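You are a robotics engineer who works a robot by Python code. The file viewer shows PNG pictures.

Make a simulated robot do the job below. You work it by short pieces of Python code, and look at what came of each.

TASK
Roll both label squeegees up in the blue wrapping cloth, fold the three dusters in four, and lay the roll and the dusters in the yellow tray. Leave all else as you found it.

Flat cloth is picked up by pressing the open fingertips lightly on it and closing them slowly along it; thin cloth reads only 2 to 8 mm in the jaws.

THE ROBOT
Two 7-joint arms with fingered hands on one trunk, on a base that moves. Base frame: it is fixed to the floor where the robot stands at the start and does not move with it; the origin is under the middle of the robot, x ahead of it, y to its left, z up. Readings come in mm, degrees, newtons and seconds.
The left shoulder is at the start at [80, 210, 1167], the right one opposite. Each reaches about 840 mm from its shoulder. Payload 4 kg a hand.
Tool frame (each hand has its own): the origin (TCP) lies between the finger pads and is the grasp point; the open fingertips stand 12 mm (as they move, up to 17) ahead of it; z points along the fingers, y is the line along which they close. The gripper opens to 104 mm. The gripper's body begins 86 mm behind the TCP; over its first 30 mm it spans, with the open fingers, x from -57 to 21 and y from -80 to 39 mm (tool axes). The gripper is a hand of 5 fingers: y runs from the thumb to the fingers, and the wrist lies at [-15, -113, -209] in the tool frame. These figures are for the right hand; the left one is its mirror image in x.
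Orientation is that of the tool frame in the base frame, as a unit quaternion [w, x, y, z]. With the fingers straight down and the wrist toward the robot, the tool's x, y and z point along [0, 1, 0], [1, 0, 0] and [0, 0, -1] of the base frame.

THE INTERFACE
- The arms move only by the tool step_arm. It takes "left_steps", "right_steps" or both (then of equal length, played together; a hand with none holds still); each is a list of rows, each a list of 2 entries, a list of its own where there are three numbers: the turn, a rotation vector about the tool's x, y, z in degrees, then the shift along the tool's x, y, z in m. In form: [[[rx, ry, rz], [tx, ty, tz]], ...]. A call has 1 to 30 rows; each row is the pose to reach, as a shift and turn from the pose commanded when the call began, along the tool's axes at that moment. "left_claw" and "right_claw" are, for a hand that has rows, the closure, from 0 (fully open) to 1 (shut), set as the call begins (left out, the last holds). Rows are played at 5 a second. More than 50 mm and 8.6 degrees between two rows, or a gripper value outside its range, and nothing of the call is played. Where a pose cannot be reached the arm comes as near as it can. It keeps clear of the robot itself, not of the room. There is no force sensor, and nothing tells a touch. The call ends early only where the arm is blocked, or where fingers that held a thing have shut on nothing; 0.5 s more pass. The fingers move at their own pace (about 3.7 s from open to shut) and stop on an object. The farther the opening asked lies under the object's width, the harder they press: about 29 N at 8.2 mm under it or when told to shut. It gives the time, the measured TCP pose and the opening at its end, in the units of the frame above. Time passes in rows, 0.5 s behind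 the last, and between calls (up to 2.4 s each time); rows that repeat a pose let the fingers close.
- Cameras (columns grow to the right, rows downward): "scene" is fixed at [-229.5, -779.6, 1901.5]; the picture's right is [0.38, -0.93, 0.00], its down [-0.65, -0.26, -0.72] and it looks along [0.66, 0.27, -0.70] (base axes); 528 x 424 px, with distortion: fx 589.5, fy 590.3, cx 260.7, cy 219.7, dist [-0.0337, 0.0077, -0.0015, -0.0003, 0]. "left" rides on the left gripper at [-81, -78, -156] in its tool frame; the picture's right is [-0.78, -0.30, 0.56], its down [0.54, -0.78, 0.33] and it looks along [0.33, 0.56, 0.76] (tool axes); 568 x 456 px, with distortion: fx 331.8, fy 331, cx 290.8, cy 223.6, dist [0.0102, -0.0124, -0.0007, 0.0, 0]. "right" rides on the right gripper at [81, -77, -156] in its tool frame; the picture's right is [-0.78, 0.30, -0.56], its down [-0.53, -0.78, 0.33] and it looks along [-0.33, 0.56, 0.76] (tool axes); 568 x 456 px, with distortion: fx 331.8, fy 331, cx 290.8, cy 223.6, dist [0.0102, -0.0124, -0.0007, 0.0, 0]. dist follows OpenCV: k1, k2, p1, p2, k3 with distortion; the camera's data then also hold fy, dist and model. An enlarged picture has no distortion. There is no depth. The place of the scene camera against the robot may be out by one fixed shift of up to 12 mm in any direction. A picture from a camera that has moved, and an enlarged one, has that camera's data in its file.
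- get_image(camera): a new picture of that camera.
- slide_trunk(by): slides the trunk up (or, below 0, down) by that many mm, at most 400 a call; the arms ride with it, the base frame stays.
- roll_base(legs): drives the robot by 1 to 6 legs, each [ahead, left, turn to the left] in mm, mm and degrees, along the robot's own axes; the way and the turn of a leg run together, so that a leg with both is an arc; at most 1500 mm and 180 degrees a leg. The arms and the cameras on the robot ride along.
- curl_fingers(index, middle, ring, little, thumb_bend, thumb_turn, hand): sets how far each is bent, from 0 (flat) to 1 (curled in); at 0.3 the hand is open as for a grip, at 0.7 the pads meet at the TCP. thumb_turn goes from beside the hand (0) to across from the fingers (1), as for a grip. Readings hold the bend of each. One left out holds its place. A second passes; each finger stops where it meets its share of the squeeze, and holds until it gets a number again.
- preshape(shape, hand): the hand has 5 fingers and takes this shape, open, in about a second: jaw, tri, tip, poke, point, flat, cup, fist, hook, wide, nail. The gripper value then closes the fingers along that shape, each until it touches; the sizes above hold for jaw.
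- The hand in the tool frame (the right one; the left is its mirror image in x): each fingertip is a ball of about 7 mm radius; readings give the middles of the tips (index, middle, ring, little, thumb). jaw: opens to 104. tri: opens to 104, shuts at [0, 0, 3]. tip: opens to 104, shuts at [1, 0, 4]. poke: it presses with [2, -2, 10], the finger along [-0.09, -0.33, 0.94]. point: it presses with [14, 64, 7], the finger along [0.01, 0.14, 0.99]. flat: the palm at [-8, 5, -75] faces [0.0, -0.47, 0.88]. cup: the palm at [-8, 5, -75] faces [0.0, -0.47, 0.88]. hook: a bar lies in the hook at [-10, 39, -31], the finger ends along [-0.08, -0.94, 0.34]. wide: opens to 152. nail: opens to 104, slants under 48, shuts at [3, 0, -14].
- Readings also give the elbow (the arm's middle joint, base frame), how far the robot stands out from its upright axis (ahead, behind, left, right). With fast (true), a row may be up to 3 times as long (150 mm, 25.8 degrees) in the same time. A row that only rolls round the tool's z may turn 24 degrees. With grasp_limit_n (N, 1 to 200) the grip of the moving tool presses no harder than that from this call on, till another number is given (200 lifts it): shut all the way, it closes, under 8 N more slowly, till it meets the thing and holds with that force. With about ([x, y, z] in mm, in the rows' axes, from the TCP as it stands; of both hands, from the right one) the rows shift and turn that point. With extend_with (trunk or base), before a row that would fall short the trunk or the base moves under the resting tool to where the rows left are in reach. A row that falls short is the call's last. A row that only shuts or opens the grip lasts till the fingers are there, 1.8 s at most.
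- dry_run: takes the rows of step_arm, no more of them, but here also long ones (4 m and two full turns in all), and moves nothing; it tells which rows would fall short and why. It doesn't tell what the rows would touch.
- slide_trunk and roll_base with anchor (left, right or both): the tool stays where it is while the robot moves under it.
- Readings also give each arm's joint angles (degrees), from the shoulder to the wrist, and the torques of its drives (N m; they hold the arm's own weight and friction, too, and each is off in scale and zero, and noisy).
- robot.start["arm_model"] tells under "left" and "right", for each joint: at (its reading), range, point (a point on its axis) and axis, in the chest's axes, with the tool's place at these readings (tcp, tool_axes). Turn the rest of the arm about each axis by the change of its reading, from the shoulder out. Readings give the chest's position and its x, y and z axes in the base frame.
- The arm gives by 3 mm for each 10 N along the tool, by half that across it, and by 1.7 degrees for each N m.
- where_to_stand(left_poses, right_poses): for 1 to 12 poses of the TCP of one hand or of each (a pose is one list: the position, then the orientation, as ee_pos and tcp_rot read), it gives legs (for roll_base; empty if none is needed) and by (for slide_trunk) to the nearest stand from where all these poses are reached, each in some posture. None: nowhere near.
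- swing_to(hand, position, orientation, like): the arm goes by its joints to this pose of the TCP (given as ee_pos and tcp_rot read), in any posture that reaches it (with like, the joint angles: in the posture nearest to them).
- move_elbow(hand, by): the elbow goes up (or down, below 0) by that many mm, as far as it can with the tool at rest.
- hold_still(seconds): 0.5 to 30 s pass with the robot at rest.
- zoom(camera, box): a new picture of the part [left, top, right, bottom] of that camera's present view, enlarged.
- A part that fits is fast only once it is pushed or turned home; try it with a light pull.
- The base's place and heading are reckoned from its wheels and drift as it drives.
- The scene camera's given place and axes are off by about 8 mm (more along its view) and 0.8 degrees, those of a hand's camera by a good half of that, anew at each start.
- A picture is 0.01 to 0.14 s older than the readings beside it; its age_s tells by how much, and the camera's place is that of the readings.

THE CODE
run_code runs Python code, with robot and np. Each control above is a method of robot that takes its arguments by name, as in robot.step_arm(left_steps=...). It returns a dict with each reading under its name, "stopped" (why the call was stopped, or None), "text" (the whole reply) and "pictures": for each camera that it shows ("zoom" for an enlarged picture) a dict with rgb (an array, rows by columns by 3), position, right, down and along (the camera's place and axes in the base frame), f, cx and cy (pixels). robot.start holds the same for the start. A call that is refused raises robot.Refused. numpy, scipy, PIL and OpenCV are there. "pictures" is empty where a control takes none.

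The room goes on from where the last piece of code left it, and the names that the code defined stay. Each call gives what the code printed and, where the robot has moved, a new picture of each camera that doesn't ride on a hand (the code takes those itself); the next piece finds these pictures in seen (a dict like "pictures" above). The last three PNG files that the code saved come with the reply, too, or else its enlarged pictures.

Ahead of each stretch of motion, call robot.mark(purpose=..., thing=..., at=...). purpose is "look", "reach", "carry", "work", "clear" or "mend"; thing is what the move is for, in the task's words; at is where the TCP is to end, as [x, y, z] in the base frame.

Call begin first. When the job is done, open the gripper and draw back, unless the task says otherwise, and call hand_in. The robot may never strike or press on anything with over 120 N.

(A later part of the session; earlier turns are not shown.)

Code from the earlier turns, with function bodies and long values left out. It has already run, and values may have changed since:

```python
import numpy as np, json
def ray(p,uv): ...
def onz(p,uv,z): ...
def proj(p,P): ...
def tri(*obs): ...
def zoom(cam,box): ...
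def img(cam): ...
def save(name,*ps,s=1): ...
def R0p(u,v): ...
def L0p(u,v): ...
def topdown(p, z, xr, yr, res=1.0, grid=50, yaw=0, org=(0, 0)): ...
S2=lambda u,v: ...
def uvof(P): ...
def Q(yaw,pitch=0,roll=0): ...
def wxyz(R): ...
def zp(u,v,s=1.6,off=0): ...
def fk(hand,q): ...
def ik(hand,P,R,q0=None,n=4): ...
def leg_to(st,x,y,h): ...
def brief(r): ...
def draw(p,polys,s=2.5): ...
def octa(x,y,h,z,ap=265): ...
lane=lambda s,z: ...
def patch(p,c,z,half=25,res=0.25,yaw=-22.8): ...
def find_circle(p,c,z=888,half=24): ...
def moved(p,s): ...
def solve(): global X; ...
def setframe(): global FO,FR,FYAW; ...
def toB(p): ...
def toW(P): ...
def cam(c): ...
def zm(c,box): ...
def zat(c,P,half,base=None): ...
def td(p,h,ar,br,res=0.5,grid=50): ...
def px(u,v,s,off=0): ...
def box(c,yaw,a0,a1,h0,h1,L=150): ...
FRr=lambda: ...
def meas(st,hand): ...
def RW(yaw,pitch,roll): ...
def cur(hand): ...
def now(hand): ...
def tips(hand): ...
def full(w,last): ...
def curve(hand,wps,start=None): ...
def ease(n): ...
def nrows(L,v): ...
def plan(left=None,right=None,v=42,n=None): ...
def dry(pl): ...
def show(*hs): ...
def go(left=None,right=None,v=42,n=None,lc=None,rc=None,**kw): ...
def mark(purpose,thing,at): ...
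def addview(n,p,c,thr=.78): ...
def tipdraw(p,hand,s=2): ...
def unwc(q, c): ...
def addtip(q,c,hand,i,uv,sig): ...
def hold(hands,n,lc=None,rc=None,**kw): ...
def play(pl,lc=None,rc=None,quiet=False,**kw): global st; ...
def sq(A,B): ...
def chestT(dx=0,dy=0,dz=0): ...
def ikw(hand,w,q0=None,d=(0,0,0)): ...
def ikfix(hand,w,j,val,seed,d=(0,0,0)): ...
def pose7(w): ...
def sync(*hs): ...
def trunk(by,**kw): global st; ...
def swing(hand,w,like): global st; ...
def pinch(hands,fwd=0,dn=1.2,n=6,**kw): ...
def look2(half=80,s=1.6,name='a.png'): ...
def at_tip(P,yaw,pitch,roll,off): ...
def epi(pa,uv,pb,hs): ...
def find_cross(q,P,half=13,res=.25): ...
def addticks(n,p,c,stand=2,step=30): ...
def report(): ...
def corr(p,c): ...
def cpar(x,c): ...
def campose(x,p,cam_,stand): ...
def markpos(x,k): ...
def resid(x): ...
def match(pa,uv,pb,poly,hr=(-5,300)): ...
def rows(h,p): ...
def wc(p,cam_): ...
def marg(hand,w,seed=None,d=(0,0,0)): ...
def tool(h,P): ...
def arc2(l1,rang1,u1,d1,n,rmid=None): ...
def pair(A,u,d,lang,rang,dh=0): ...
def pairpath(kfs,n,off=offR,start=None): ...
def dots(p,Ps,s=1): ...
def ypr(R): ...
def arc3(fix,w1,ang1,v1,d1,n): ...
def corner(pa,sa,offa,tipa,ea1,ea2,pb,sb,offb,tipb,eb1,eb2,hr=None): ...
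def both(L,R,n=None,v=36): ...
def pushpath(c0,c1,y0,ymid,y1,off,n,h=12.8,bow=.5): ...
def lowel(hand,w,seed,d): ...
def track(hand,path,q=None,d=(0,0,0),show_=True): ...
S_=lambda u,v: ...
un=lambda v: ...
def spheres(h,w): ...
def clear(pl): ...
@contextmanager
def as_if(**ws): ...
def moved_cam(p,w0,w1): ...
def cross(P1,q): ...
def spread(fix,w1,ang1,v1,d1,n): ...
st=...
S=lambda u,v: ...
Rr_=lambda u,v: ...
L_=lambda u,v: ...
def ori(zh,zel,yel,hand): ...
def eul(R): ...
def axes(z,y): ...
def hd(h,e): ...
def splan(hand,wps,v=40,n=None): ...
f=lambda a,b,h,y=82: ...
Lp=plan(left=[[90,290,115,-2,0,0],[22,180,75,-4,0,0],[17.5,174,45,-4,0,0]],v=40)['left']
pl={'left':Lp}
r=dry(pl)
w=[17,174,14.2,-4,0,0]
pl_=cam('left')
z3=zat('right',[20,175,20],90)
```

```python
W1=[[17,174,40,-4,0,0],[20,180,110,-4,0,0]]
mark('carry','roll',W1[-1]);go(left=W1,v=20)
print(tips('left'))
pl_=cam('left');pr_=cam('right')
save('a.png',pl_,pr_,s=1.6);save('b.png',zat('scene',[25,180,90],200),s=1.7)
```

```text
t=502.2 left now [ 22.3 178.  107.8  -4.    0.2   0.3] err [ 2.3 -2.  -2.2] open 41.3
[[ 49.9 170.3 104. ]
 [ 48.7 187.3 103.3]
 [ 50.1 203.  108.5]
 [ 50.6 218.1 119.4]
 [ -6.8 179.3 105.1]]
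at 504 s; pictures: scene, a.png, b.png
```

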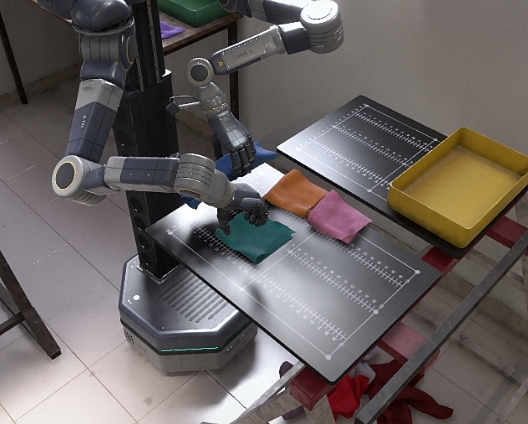

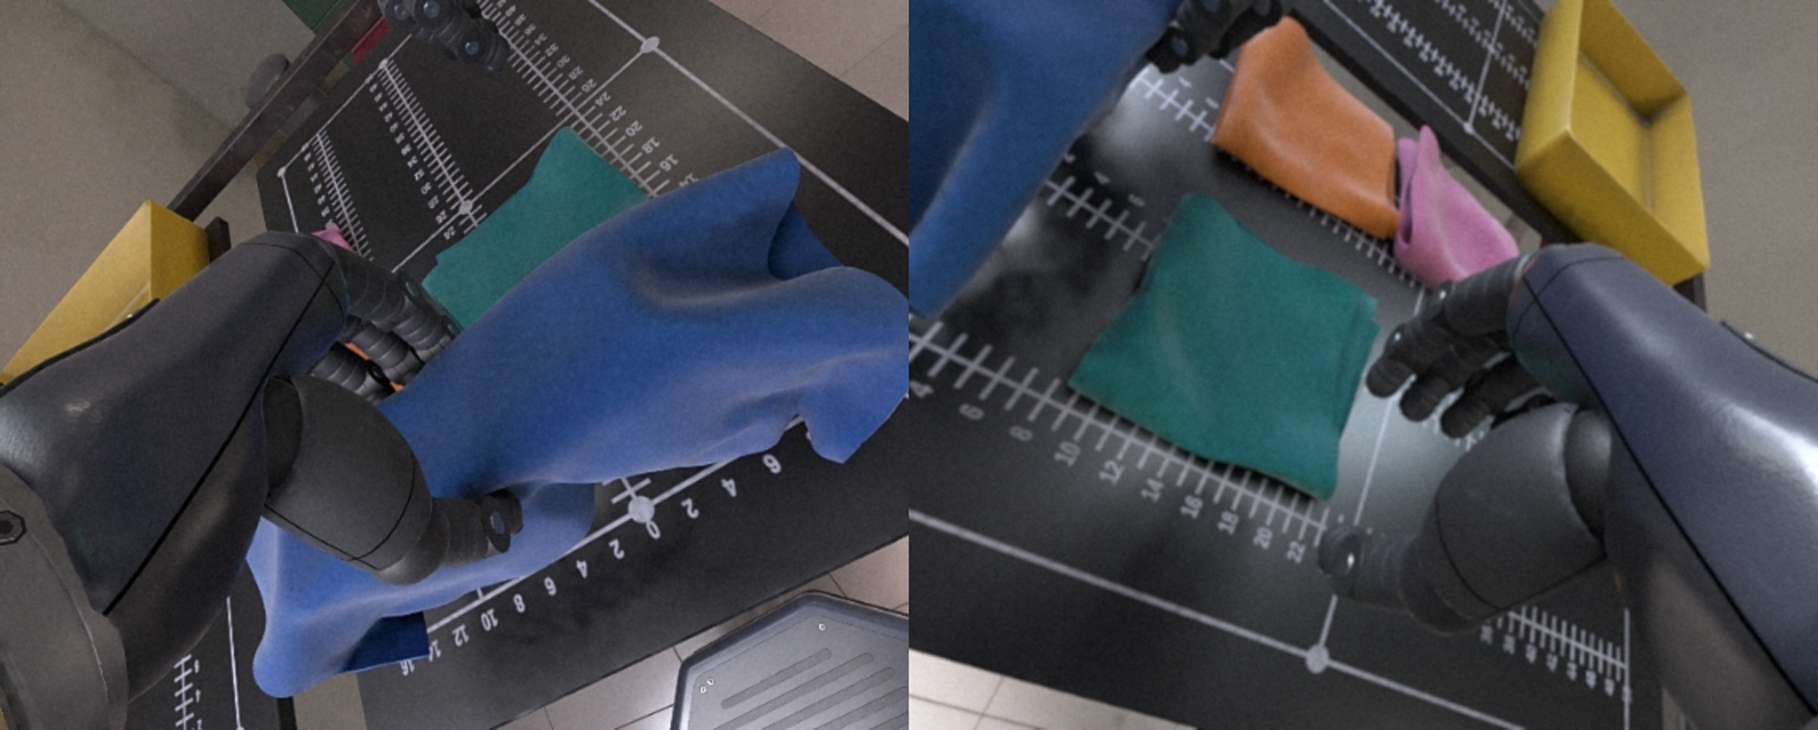

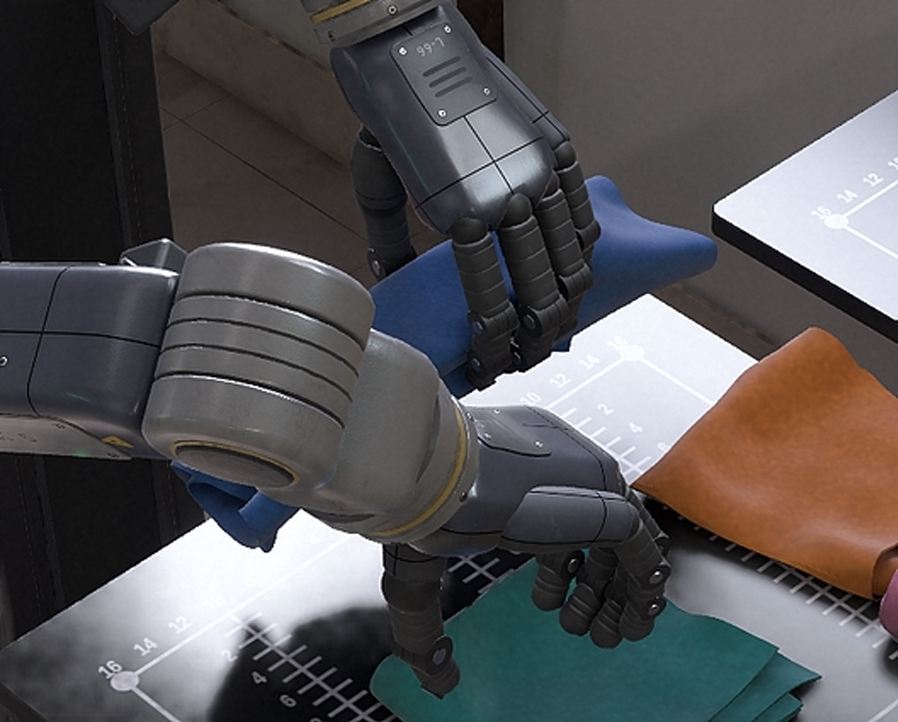

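```python
W2=[[45,275,160,-4,0,0],[180,465,180,-2,0,0],[370,598,178,0,5,0],[452,615,128,0,8,0]]
pl=plan(left=W2,v=40)
r=dry(pl);print(len(pl['left']),'short' in r['text'],clear(pl).min(),marg('left',pl['left'][-1]));track('left',pl['left'][::2]);
if 'short' not in r['text']:
    mark('carry','roll',W2[-1]);play(pl)
    zs=zat('scene',[440,620,90],200);pl_=cam('left')
    save('a.png',zs,s=1.9);save('b.png',pl_,zat('right',[440,615,100],170),s=1.6)
```

```text
every row is in reach
left fingertips at the last pose, as now bent (base frame): [[1019.0, -879.0, 1010.0], [1036.0, -883.0, 1010.0], [1051.0, -888.0, 1014.0], [1066.0, -891.0, 1026.0], [1044.0, -828.0, 1003.0]]
20 False 136.0 (27, array([  27.,   88., -116.,   29.,  118.,  -31.,   -7.]), array([ 21., 628., 399.]))
left lowest elbow [  5. 646. 365.] last [  5. 646. 365.] [ 31.  83. -93.  33.  89. -38.  -1.]
t=508.9 left now [452.9 613.8 127.3   0.2   7.9   0.2] err [ 0.9 -1.2 -0.7] open 41.3
at 509 s; pictures: scene, a.png, b.png
```

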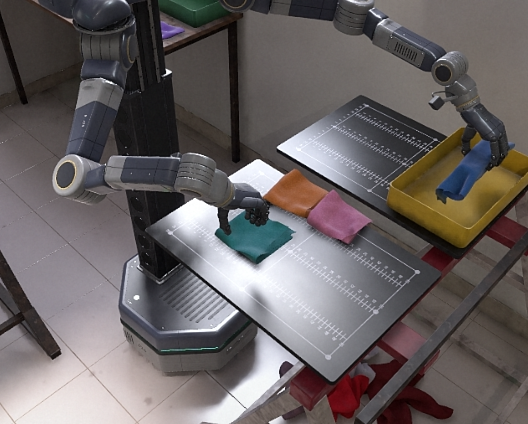

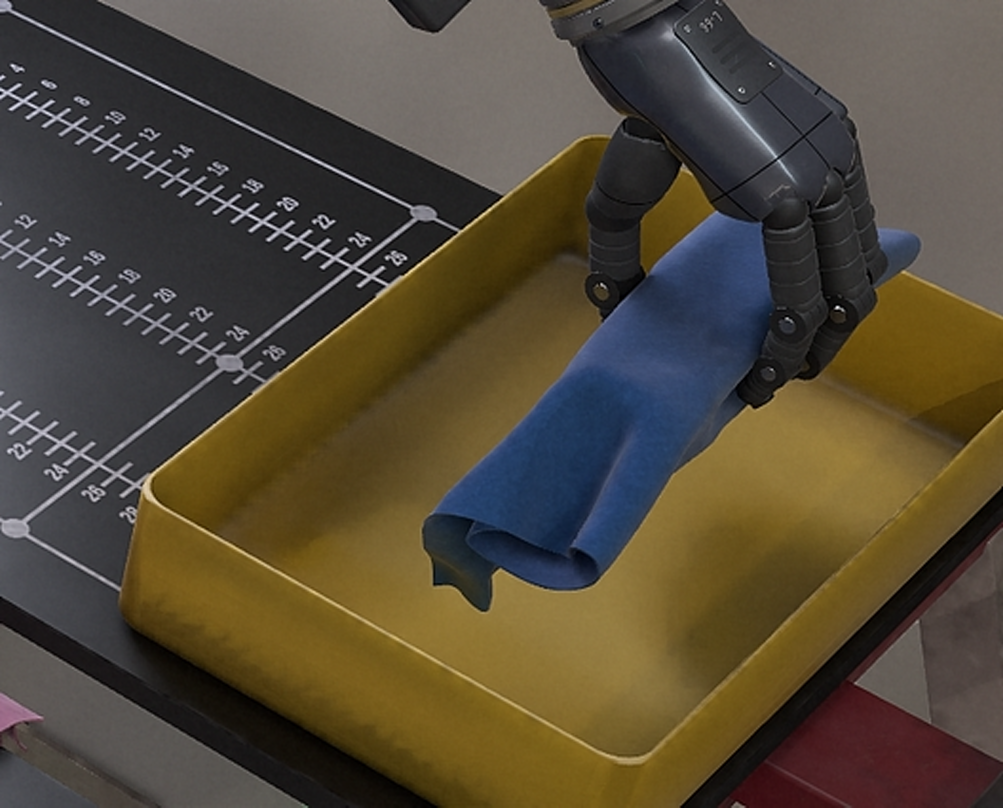

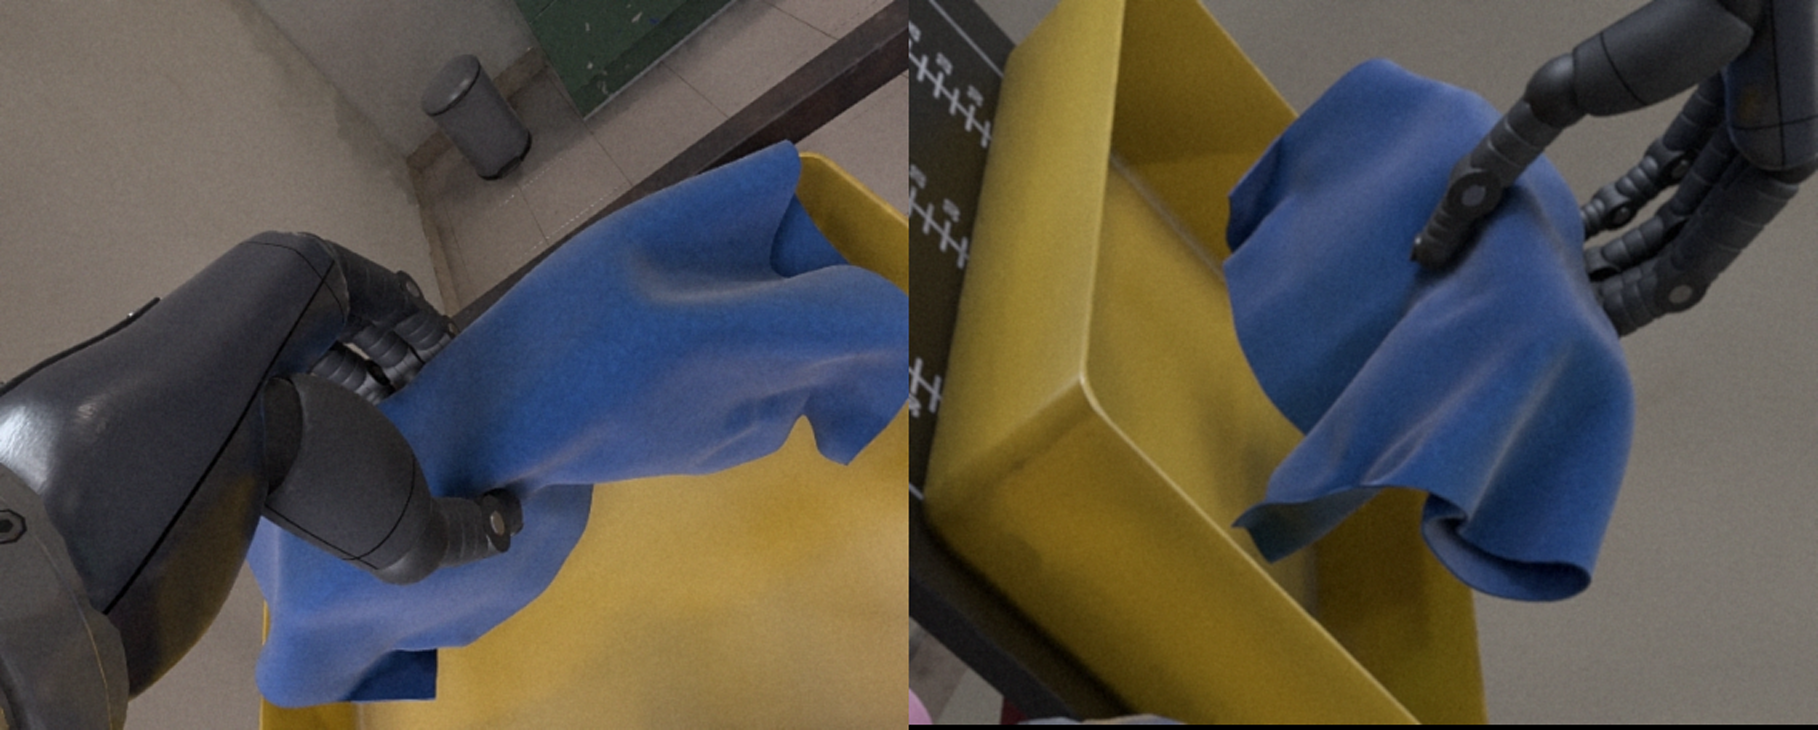

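```python
zr=zat('right',[440,615,100],170)
print('R corner',tri((zs,px(434,586,1.9)),(zr,px(1232,525,1.6,909))),tri((zs,px(434,586,1.9)),(pl_,px(847,464,1.6))))
print('R fold',tri((zs,px(487,610,1.9)),(zr,px(1273,562,1.6,909))))
print('L corner',tri((pl_,px(436,698,1.6)),(zr,px(1228,197,1.6,909))))
poly=[px(*q,1.6,909) for q in [(1228,255),(1224,275),(1235,330),(1265,390),(1305,432)]]
for q in [(470,645),(530,603),(575,550),(592,495)]: print(match(pl_,px(*q,1.6),zr,poly,(20,130)))
print('roll R end',tri((zs,px(597,580,1.9)),(zr,px(1590,580,1.6,909))))
for w in ([480,615,105,0,24,0],[470,615,95,0,24,0],[366,620,24,0,-5,0]): print(marg('left',np.array(w,float)))
```

```text
R corner (array([417.8, 515.1,  43.2]), [1.3, 1.3]) (array([417.7, 513.8,  45.6]), [0.4, 0.4])
R fold (array([441.3, 516.3,  43.8]), [1.8, 1.8])
L corner (array([395.3, 703.7,  54.8]), [0.3, 0.3])
(array([412.9, 689.6,  41.8]), np.float64(0.1))
(array([419.3, 653.4,  41. ]), np.float64(0.3))
(array([431.1, 622.8,  44.2]), np.float64(0.1))
(array([448.2, 604.5,  48.8]), np.float64(0.2))
roll R end (array([492.2, 478.3, 121.5]), [1.8, 1.8])
(30, array([ 31.,  73., -85.,  32.,  82., -17.,  -6.]), array([ -3., 640., 309.]))
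(33, array([ 33.,  69., -80.,  35.,  73., -18.,  -3.]), array([-15., 644., 292.]))
(37, array([ 36.,  73., -93.,  39.,  80., -43.,   2.]), array([-19., 661., 316.]))
at 509 s; pictures: 1333_zoom.png
```

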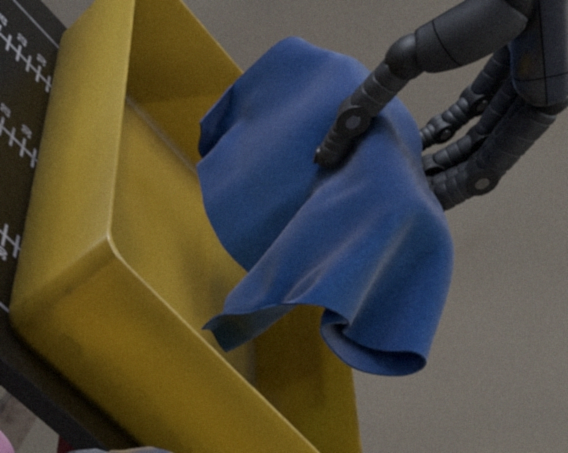

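```python
TH=[(452,103,22),(461,81,32),(440,73,32),(415,62,27),(388,46,17),(360,31,6),(341,26,-3),(337,25.5,-4)]
Wp=[at_tip([a,615+12*min(1,(i+1)/2),h],0,p,0,[0,-29,3]) for i,(a,h,p) in enumerate(TH)]
pl=plan(left=Wp,v=26);print(np.round(pl['left']))
r=dry(pl);print(len(pl['left']),'short' in r['text'])
if 'short' not in r['text']:
    mark('carry','roll',Wp[-1]);play(pl);print(tips('left'),st['left_joint torques'])
    zs=zat('scene',[400,630,30],200);pl_=cam('left')
    save('a.png',zs,s=1.9);save('b.png',pl_,s=1.6)
```

```text
[[455. 615. 128.   0.   9.   0.]
 [461. 616. 126.   0.  12.   0.]
 [469. 618. 123.   0.  16.   0.]
 [476. 620. 119.   0.  20.   0.]
 [480. 623. 113.   0.  25.   0.]
 [483. 625. 107.   0.  29.   0.]
 [476. 627.  95.   0.  32.   0.]
 [453. 627.  86.   0.  31.   0.]
 [437. 627.  76.   0.  26.   0.]
 [426. 627.  67.   0.  22.   0.]
 [416. 627.  58.   0.  17.   0.]
 [404. 627.  49.   0.  13.   0.]
 [394. 627.  40.   0.   8.   0.]
 [384. 627.  34.   0.   4.   0.]
 [377. 627.  30.   0.  -0.   0.]
 [371. 627.  28.   0.  -3.   0.]
 [366. 627.  26.   0.  -4.   0.]]
every row is in reach
left fingertips at the last pose, as now bent (base frame): [[1062.0, -803.0, 903.0], [1079.0, -807.0, 903.0], [1094.0, -813.0, 907.0], [1108.0, -817.0, 919.0], [1088.0, -752.0, 908.0]]
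17 False
t=512.9 left now [366.8 625.6  26.5   0.2  -3.9   0.3] err [ 0.7 -1.4  0. ] open 36.3
[[393.  619.5  20.6]
 [392.1 637.   21.1]
 [393.  652.8  25.3]
 [389.6 667.9  37.5]
 [340.7 624.6  25. ]] [-0.05, 17.34, 3.66, 1.92, 0.02, 0.86, 0.26]
at 513 s; pictures: scene, a.png, b.png
```

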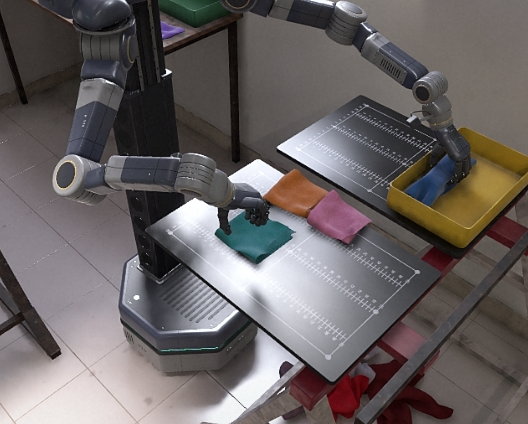

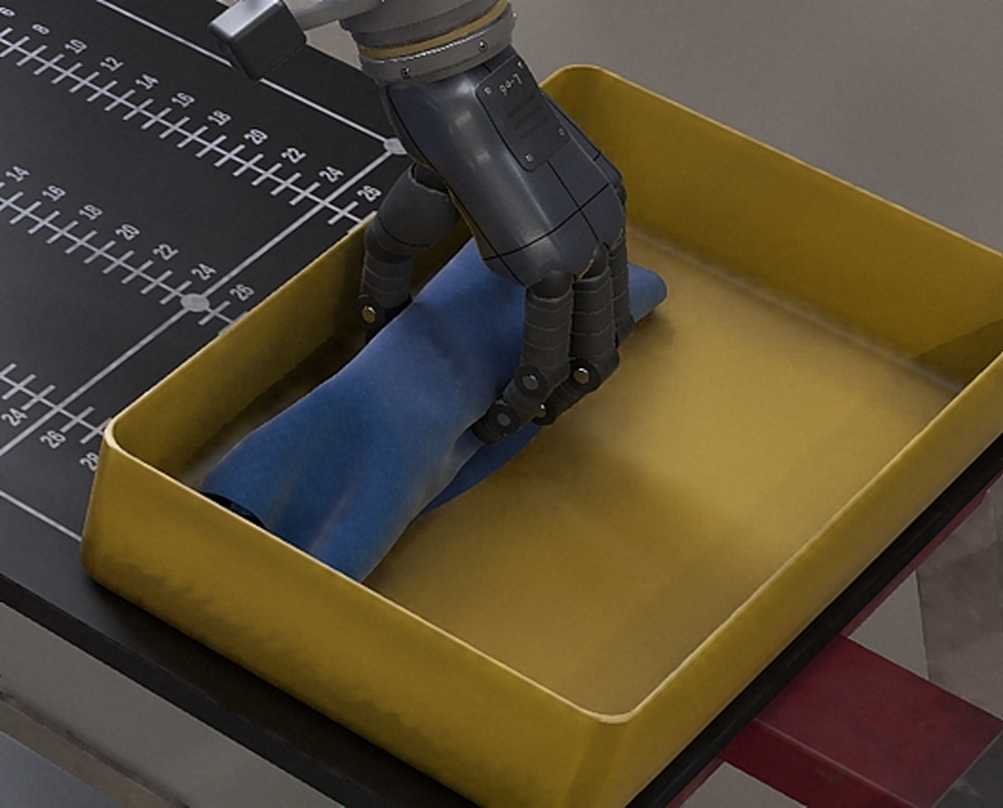

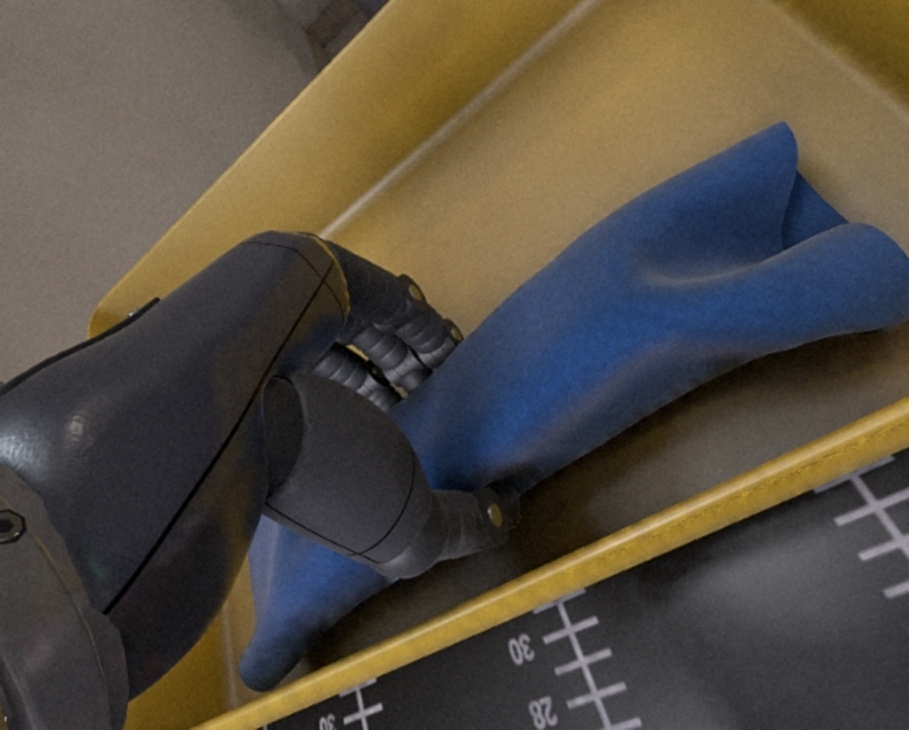

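```python
p0={'left':np.array([[365,627,23,0,-4,0],[364,627,20,0,-4,0.]])}
p1={'left':np.array([[365,627,20,0,-4,0],[367,627,20,0,-4,0],[369,627,20.5,0,-4,0],[371,627,21,0,-4,0],[372,627,23,0,-4,0],[372,627,32,0,-4,0],[372,627,52,0,-3,0],[371,626,80,0,-1,0],[366,622,108,-3,2,0],[358,616,122,-6,4,0.]])}
mark('carry','roll',p0['left'][-1]);play(p0)
mark('clear','roll',p1['left'][-1]);play(p1,lc=.38)
zs=zat('scene',[400,630,30],200);pl_=cam('left')
save('a.png',zs,s=1.9);save('b.png',pl_,zat('right',[150,350,10],150),s=1.6)
```

```text
t=513.5 left now [364.7 625.5  22.8   0.2  -3.7   0.4] err [ 0.7 -1.5  2.8] open 36.6
t=516.7 left now [358.7 614.8 121.8  -5.8   3.8   0.2] err [ 0.7 -1.2 -0.2] open 65.9
at 517 s; pictures: scene, a.png, b.png
```

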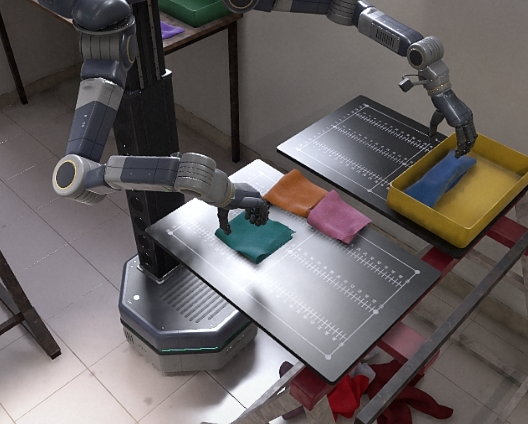

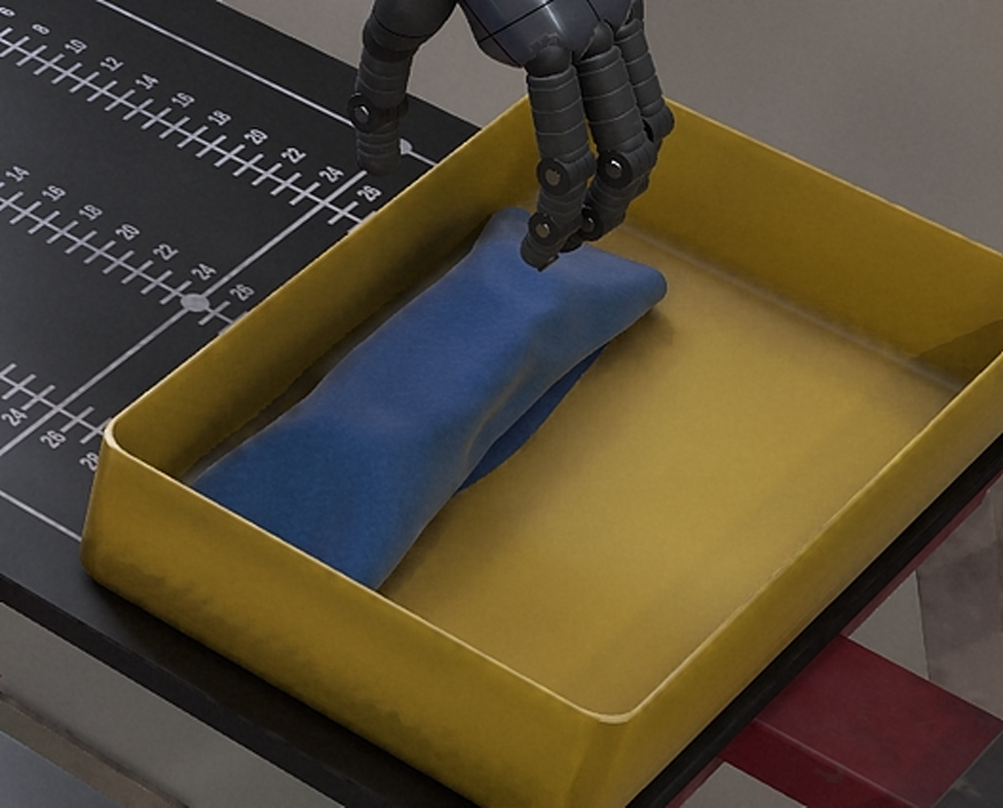

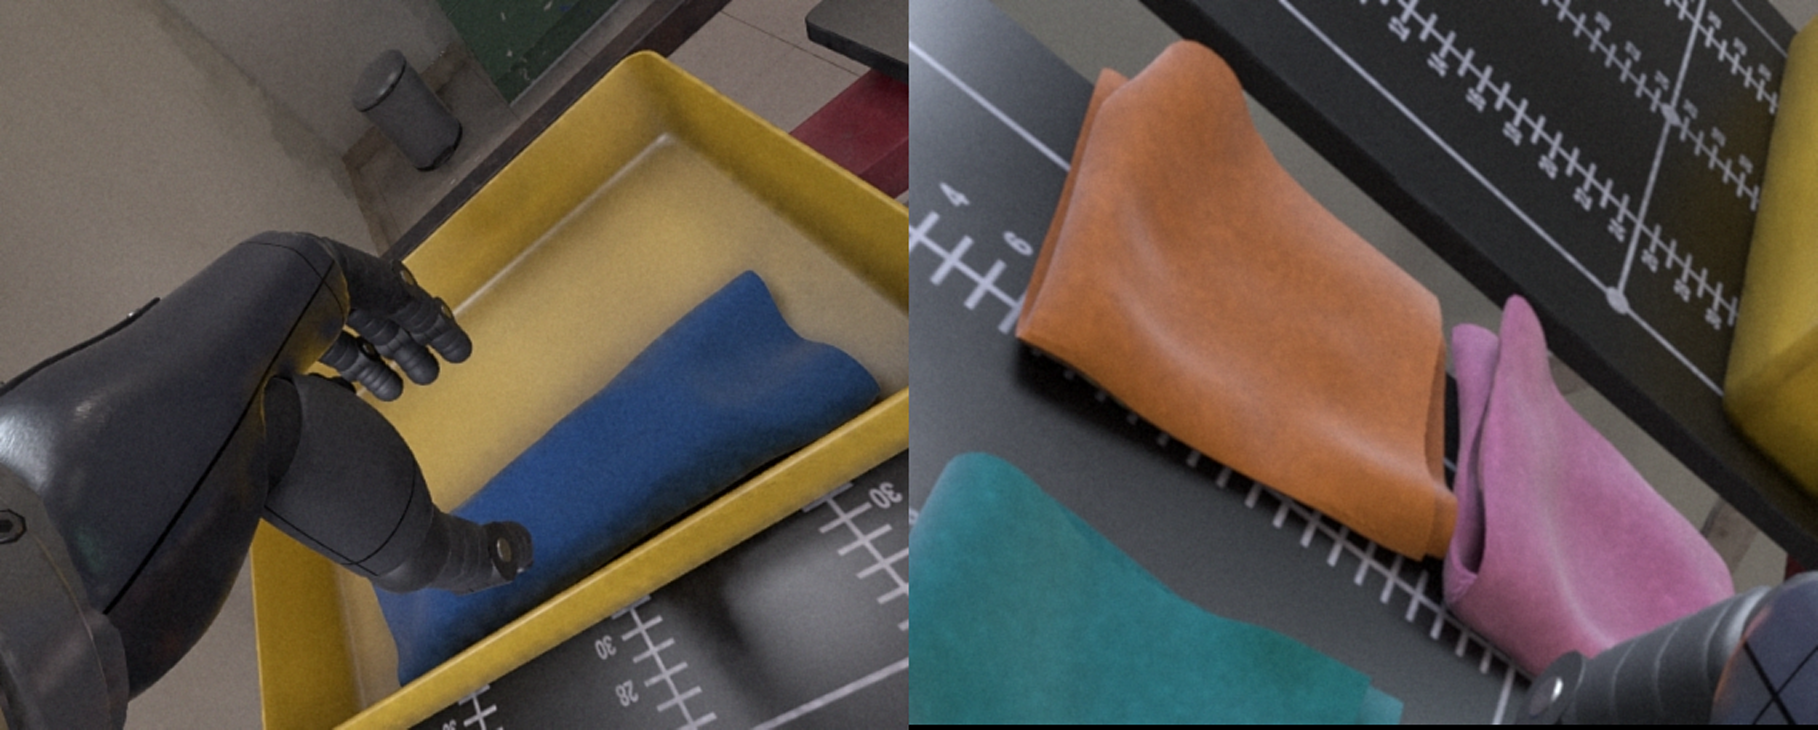

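```python
for q,h in [((378,586),12),((440,510),12),((490,470),2),((560,405),2),((665,292),15),((490,215),25),((205,478),20)]: print(np.round(onz(zs,px(*q,1.9),h)))
Wp=[[270,540,135,-30,14,0],[160,430,105,-64,28,0],[118,382,58,-77,33,0]]
pl=plan(left=Wp,v=42)
r=dry(pl);print(len(pl['left']),'short' in r['text'],clear(pl).min());track('left',pl['left'][::2]);print(marg('left',np.array([118,346,-3,-77,33,0.])))
if 'short' not in r['text']:
    mark('reach','orange duster',Wp[-1]);play(pl,lc=.47)
    pl_=cam('left');zl=zat('left',[130,375,0],100);zs=zat('scene',[130,370,0],100)
    save('a.png',zs,zl,s=1.6);save('b.png',pl_,s=1.6)
```

```text
[410. 518.  12.]
[403. 574.  12.]
[400. 621.   2.]
[399. 678.   2.]
[397. 760.  15.]
[321. 741.  25.]
[329. 515.  20.]
every row is in reach
left fingertips at the last pose, as now bent (base frame): [[906.0, -447.0, 958.0], [904.0, -464.0, 958.0], [903.0, -481.0, 961.0], [906.0, -497.0, 972.0], [972.0, -463.0, 915.0]]
13 False 253.0
left lowest elbow [-207.  657.  171.] last [-207.  657.  171.] [ 74.  40. -90.  87. 110. -67. -84.]
(37, array([ 70.,  37., -97.,  79., 112., -59., -93.]), array([-197.,  643.,  161.]))
t=519.8 left now [118.8 380.2  56.8 -76.9  32.6   0.1] err [ 0.8 -1.8 -1.2] open 55.2
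at 520 s; pictures: scene, a.png, b.png
```

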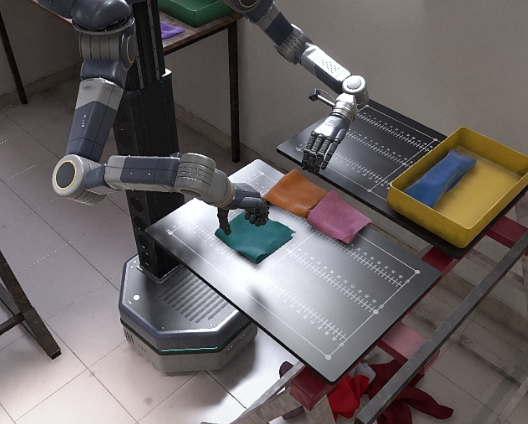

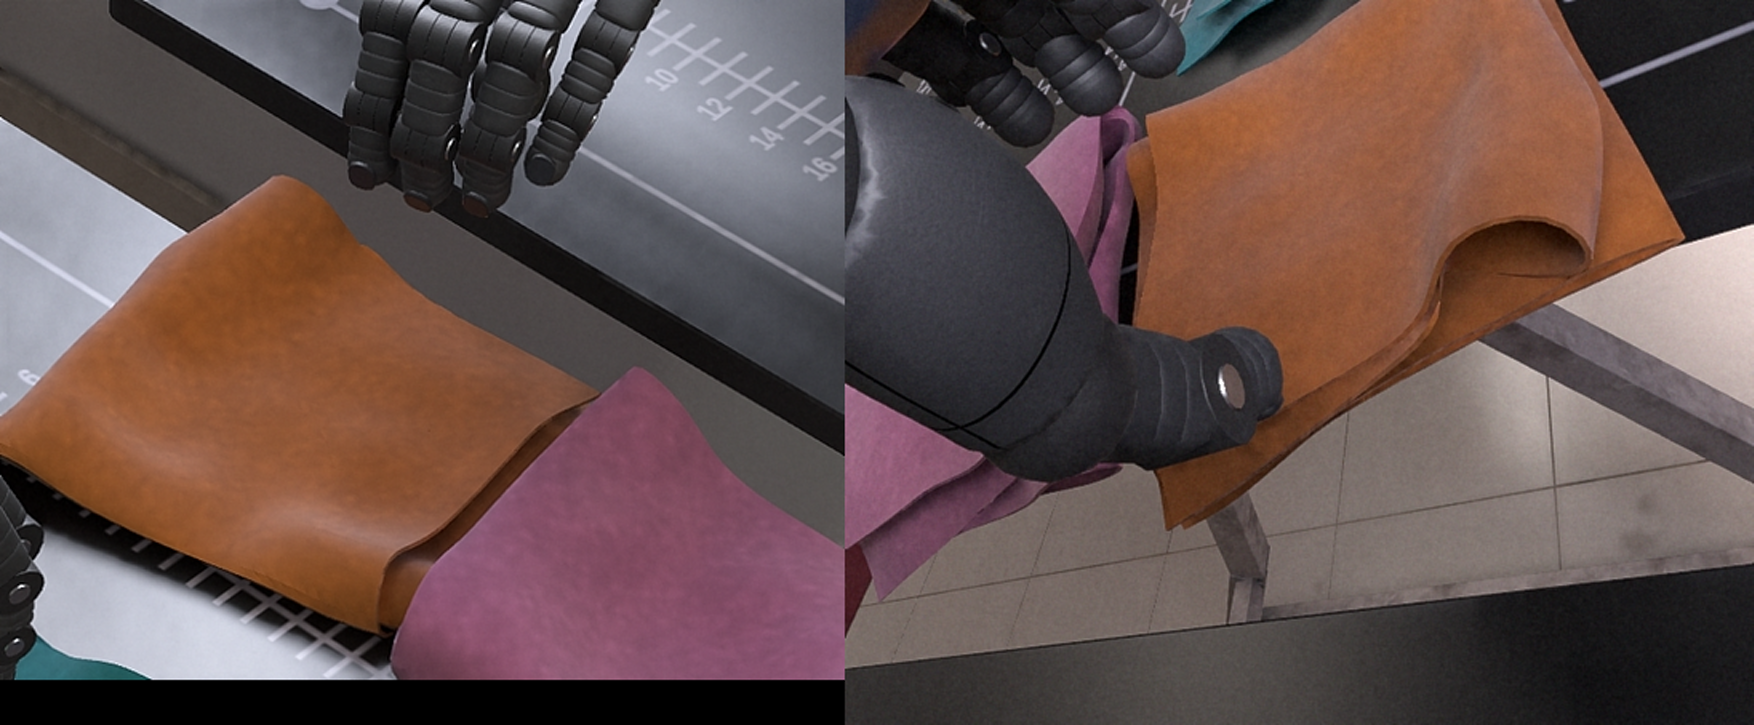

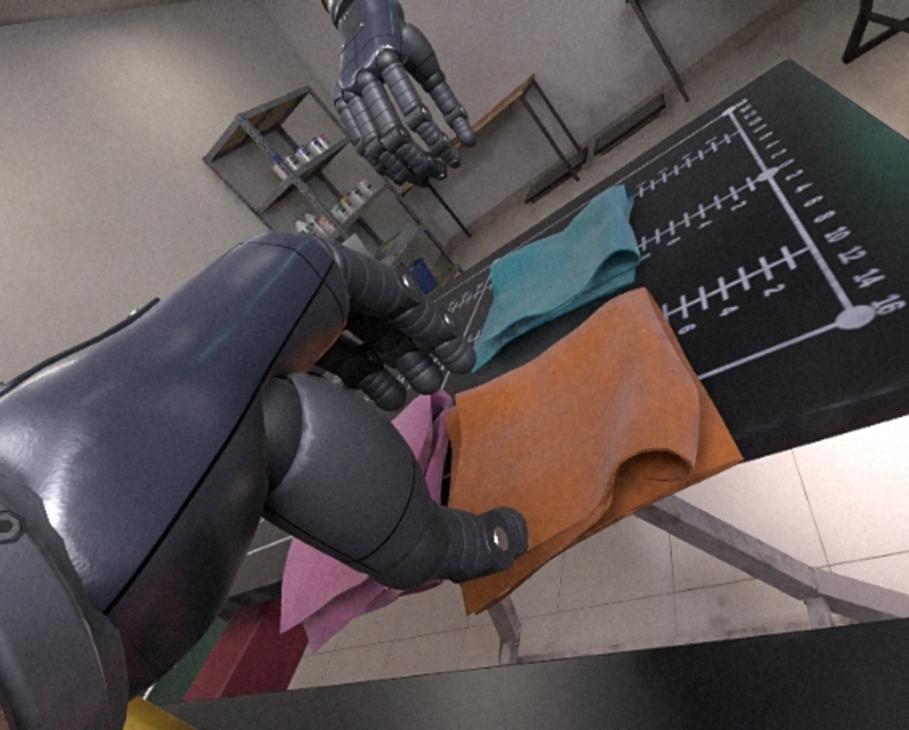

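```python
zr=zat('right',[150,350,10],150)
print('near low',tri((zl,px(1684,239,1.6,844.8)),(zr,px(1106,69,1.6,909))))
poly=[px(*q,1.6) for q in [(330,200),(360,245),(410,285),(470,322),(540,362),(597,393),(620,408)]]
for q in [(1425,320),(1370,360),(1290,402)]: print('top',match(zl,px(*q,1.6,844.8),zs,poly,(-30,40)))
for q in [(1570,290),(1480,338),(1400,378),(1340,415),(1280,462),(1190,527)]: print('low',[np.round(onz(zl,px(*q,1.6,844.8),h)) for h in (-2,-8,-14,-22)])
for q in [(1684,239),(1750,224)]: print('platen',np.round(onz(zl,px(*q,1.6,844.8),-17)))
for q in [(760,410),(900,368)]: print('platen top',np.round(onz(pl_,px(*q,1.6),-2)))
for q in [(900,668),(1300,620),(1740,565)]: print('far platen',np.round(onz(zl,px(*q,1.6,844.8),-2)))
print(tips('left'))
```

```text
near low (array([ 47.8, 369.8,  -2.3]), [1.0, 1.0])
top (array([ 92.8, 382.2,   9.5]), np.float64(0.3))
top (array([108.5, 383.3,   4.2]), np.float64(0.2))
top (array([130.4, 385.6,   1. ]), np.float64(0.3))
low [array([ 69., 374.,  -2.]), array([ 71., 369.,  -8.]), array([ 74., 363., -14.]), array([ 77., 356., -22.])]
low [array([ 88., 380.,  -2.]), array([ 91., 374.,  -8.]), array([ 94., 369., -14.]), array([ 99., 362., -22.])]
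low [array([105., 384.,  -2.]), array([109., 379.,  -8.]), array([113., 374., -14.]), array([119., 367., -22.])]
low [array([119., 389.,  -2.]), array([124., 384.,  -8.]), array([128., 379., -14.]), array([135., 373., -22.])]
low [array([133., 397.,  -2.]), array([138., 393.,  -8.]), array([144., 388., -14.]), array([150., 382., -22.])]
low [array([155., 408.,  -2.]), array([161., 404.,  -8.]), array([167., 400., -14.]), array([175., 394., -22.])]
platen [ 51. 356. -17.]
platen [ 38. 357. -17.]
platen top [ 37. 349.  -2.]
platen top [ -5. 351.  -2.]
far platen [240. 430.  -2.]
far platen [123. 430.  -2.]
far platen [ 49. 429.  -2.]
[[120.1 348.6  72.8]
 [137.  352.3  72.4]
 [152.5 358.   75.8]
 [165.4 365.4  87.9]
 [112.4 406.6  35.3]]
at 520 s; pictures: 1357_zoom.png
```

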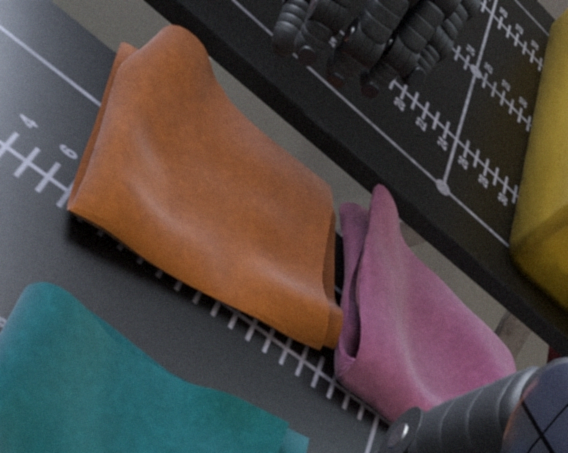

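```python
er=np.array([0.8,-1.8,-1.2])
def th(p,pit,y=-35.5,yaw=-77): return at_tip(np.array(p,float)-er,yaw,pit,0,[0,y,3])
Wp=[th((114,400,6),33),th((115,396,-13),33),th((117,384,-22),37),th((119,371.5,-22),41)]
pl=plan(left=Wp,v=20)
r=dry(pl);print(len(pl['left']),'short' in r['text'])
if 'short' not in r['text']:
    mark('reach','orange duster',Wp[-1]);play(pl);print(tips('left'))
    zl=zat('left',[119,372,-5],75);zs=zat('scene',[130,350,0],100)
    save('a.png',zs,zl,s=1.6)
```

```text
every row is in reach
left fingertips at the last pose, as now bent (base frame): [[881.0, -442.0, 905.0], [878.0, -458.0, 906.0], [878.0, -475.0, 909.0], [882.0, -490.0, 919.0], [933.0, -455.0, 861.0]]
7 False
t=521.5 left now [124.8 347.4   3.1 -76.9  40.7   0.2] err [ 1.  -1.8 -1.6] open 55.2
[[125.5 318.2  23.3]
 [142.4 321.8  22.9]
 [157.8 327.9  26. ]
 [170.3 336.9  37.5]
 [119.2 370.5 -22. ]]
at 522 s; pictures: scene, a.png
```

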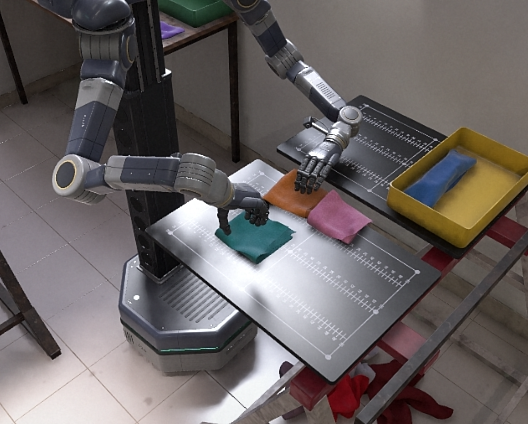

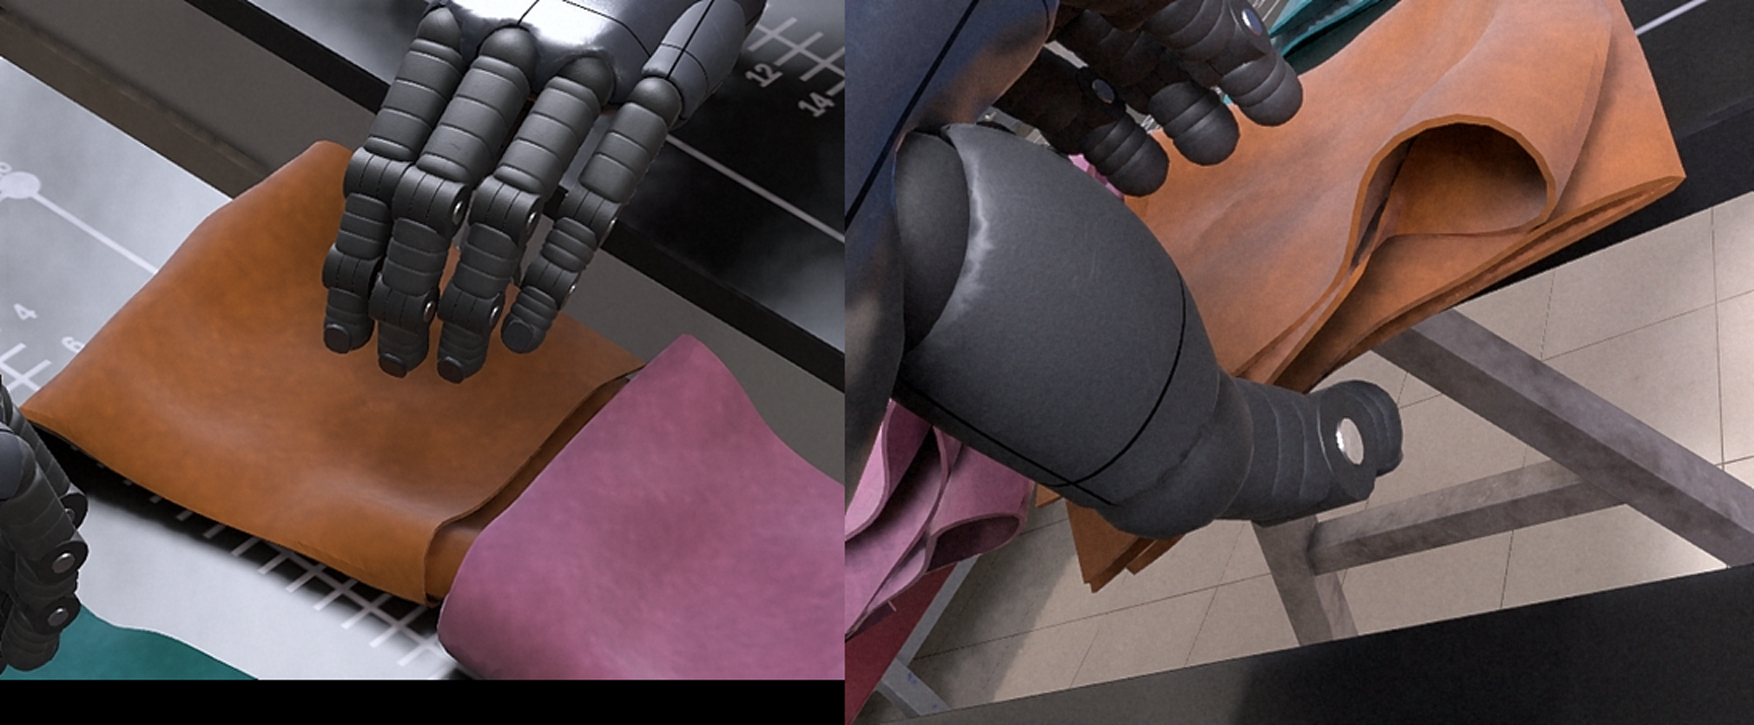

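```python
def closing(a,b,yaw,pit,h0=-22,h1=5,y0=35.5,n=10):
    out=[]
    for i in range(n):
        s=min(1,(i+1.3)/n);out.append(th((a,b,h0+(h1-h0)*s**.85),pit,-(y0+(8-y0)*s),yaw))
    return np.array(out)
pl={'left':closing(119,372,-77,41)};print(np.round(pl['left'][:,:3]))
mark('reach','orange duster',pl['left'][-1]);play(pl,lc=1,grasp_limit_n=10);print(tips('left'))
zl=zat('left',[119,372,5],75);zs=zat('scene',[130,350,0],100)
save('a.png',zs,zl,s=1.6)
```

```text
[[123. 352.   7.]
 [123. 354.   8.]
 [122. 356.   9.]
 [122. 358.  10.]
 [121. 360.  11.]
 [121. 362.  12.]
 [120. 364.  12.]
 [120. 366.  13.]
 [119. 368.  13.]
 [119. 370.  14.]]
t=524.2 left now [120.2 367.9  13.6 -76.9  40.7   0.2] err [ 1.1 -1.9 -0.1] open 0.0
[[115.8 358.6  14.2]
 [132.5 363.7  12.8]
 [146.8 373.1  13.7]
 [161.2 384.   24.3]
 [119.4 374.    3.4]]
at 525 s; pictures: scene, a.png
```

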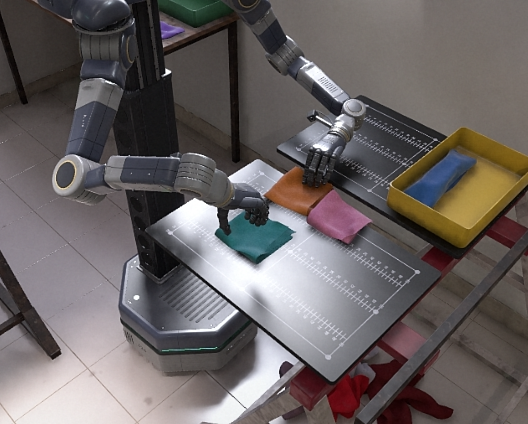

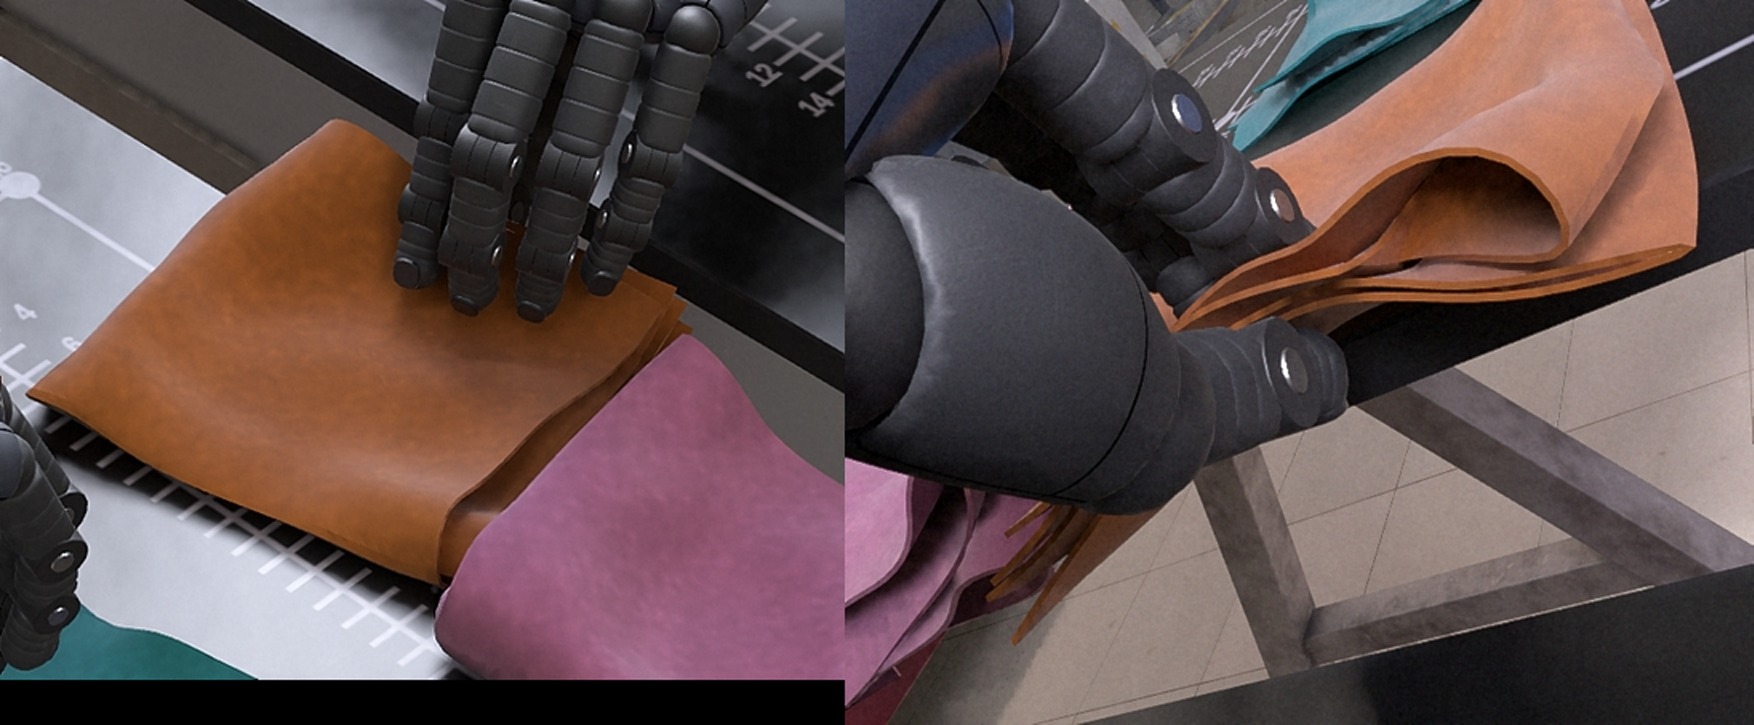

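```python
Wp=[[108,368,35,-77,41,0],[98,358,90,-77,41,0],[105,365,165,-70,41,0]]
pl=plan(left=Wp,v=26)
r=dry(pl);print(len(pl['left']),'short' in r['text'],clear(pl).min())
mark('carry','orange duster',Wp[-1]);play(pl)
pl_=cam('left');zs=zat('scene',[160,330,70],190);pr_=cam('right')
save('a.png',zs,s=1.7);save('b.png',pl_,pr_,s=1.6)
```

```text
every row is in reach
left fingertips at the last pose, as now bent (base frame): [[922.0, -433.0, 1046.0], [922.0, -451.0, 1046.0], [927.0, -468.0, 1046.0], [935.0, -483.0, 1056.0], [936.0, -440.0, 1036.0]]
8 False 237.0
t=526.6 left now [106.1 362.8 164.4 -69.7  40.7  -0. ] err [ 1.1 -2.2 -0.6] open 0.0
at 527 s; pictures: scene, a.png, b.png
```

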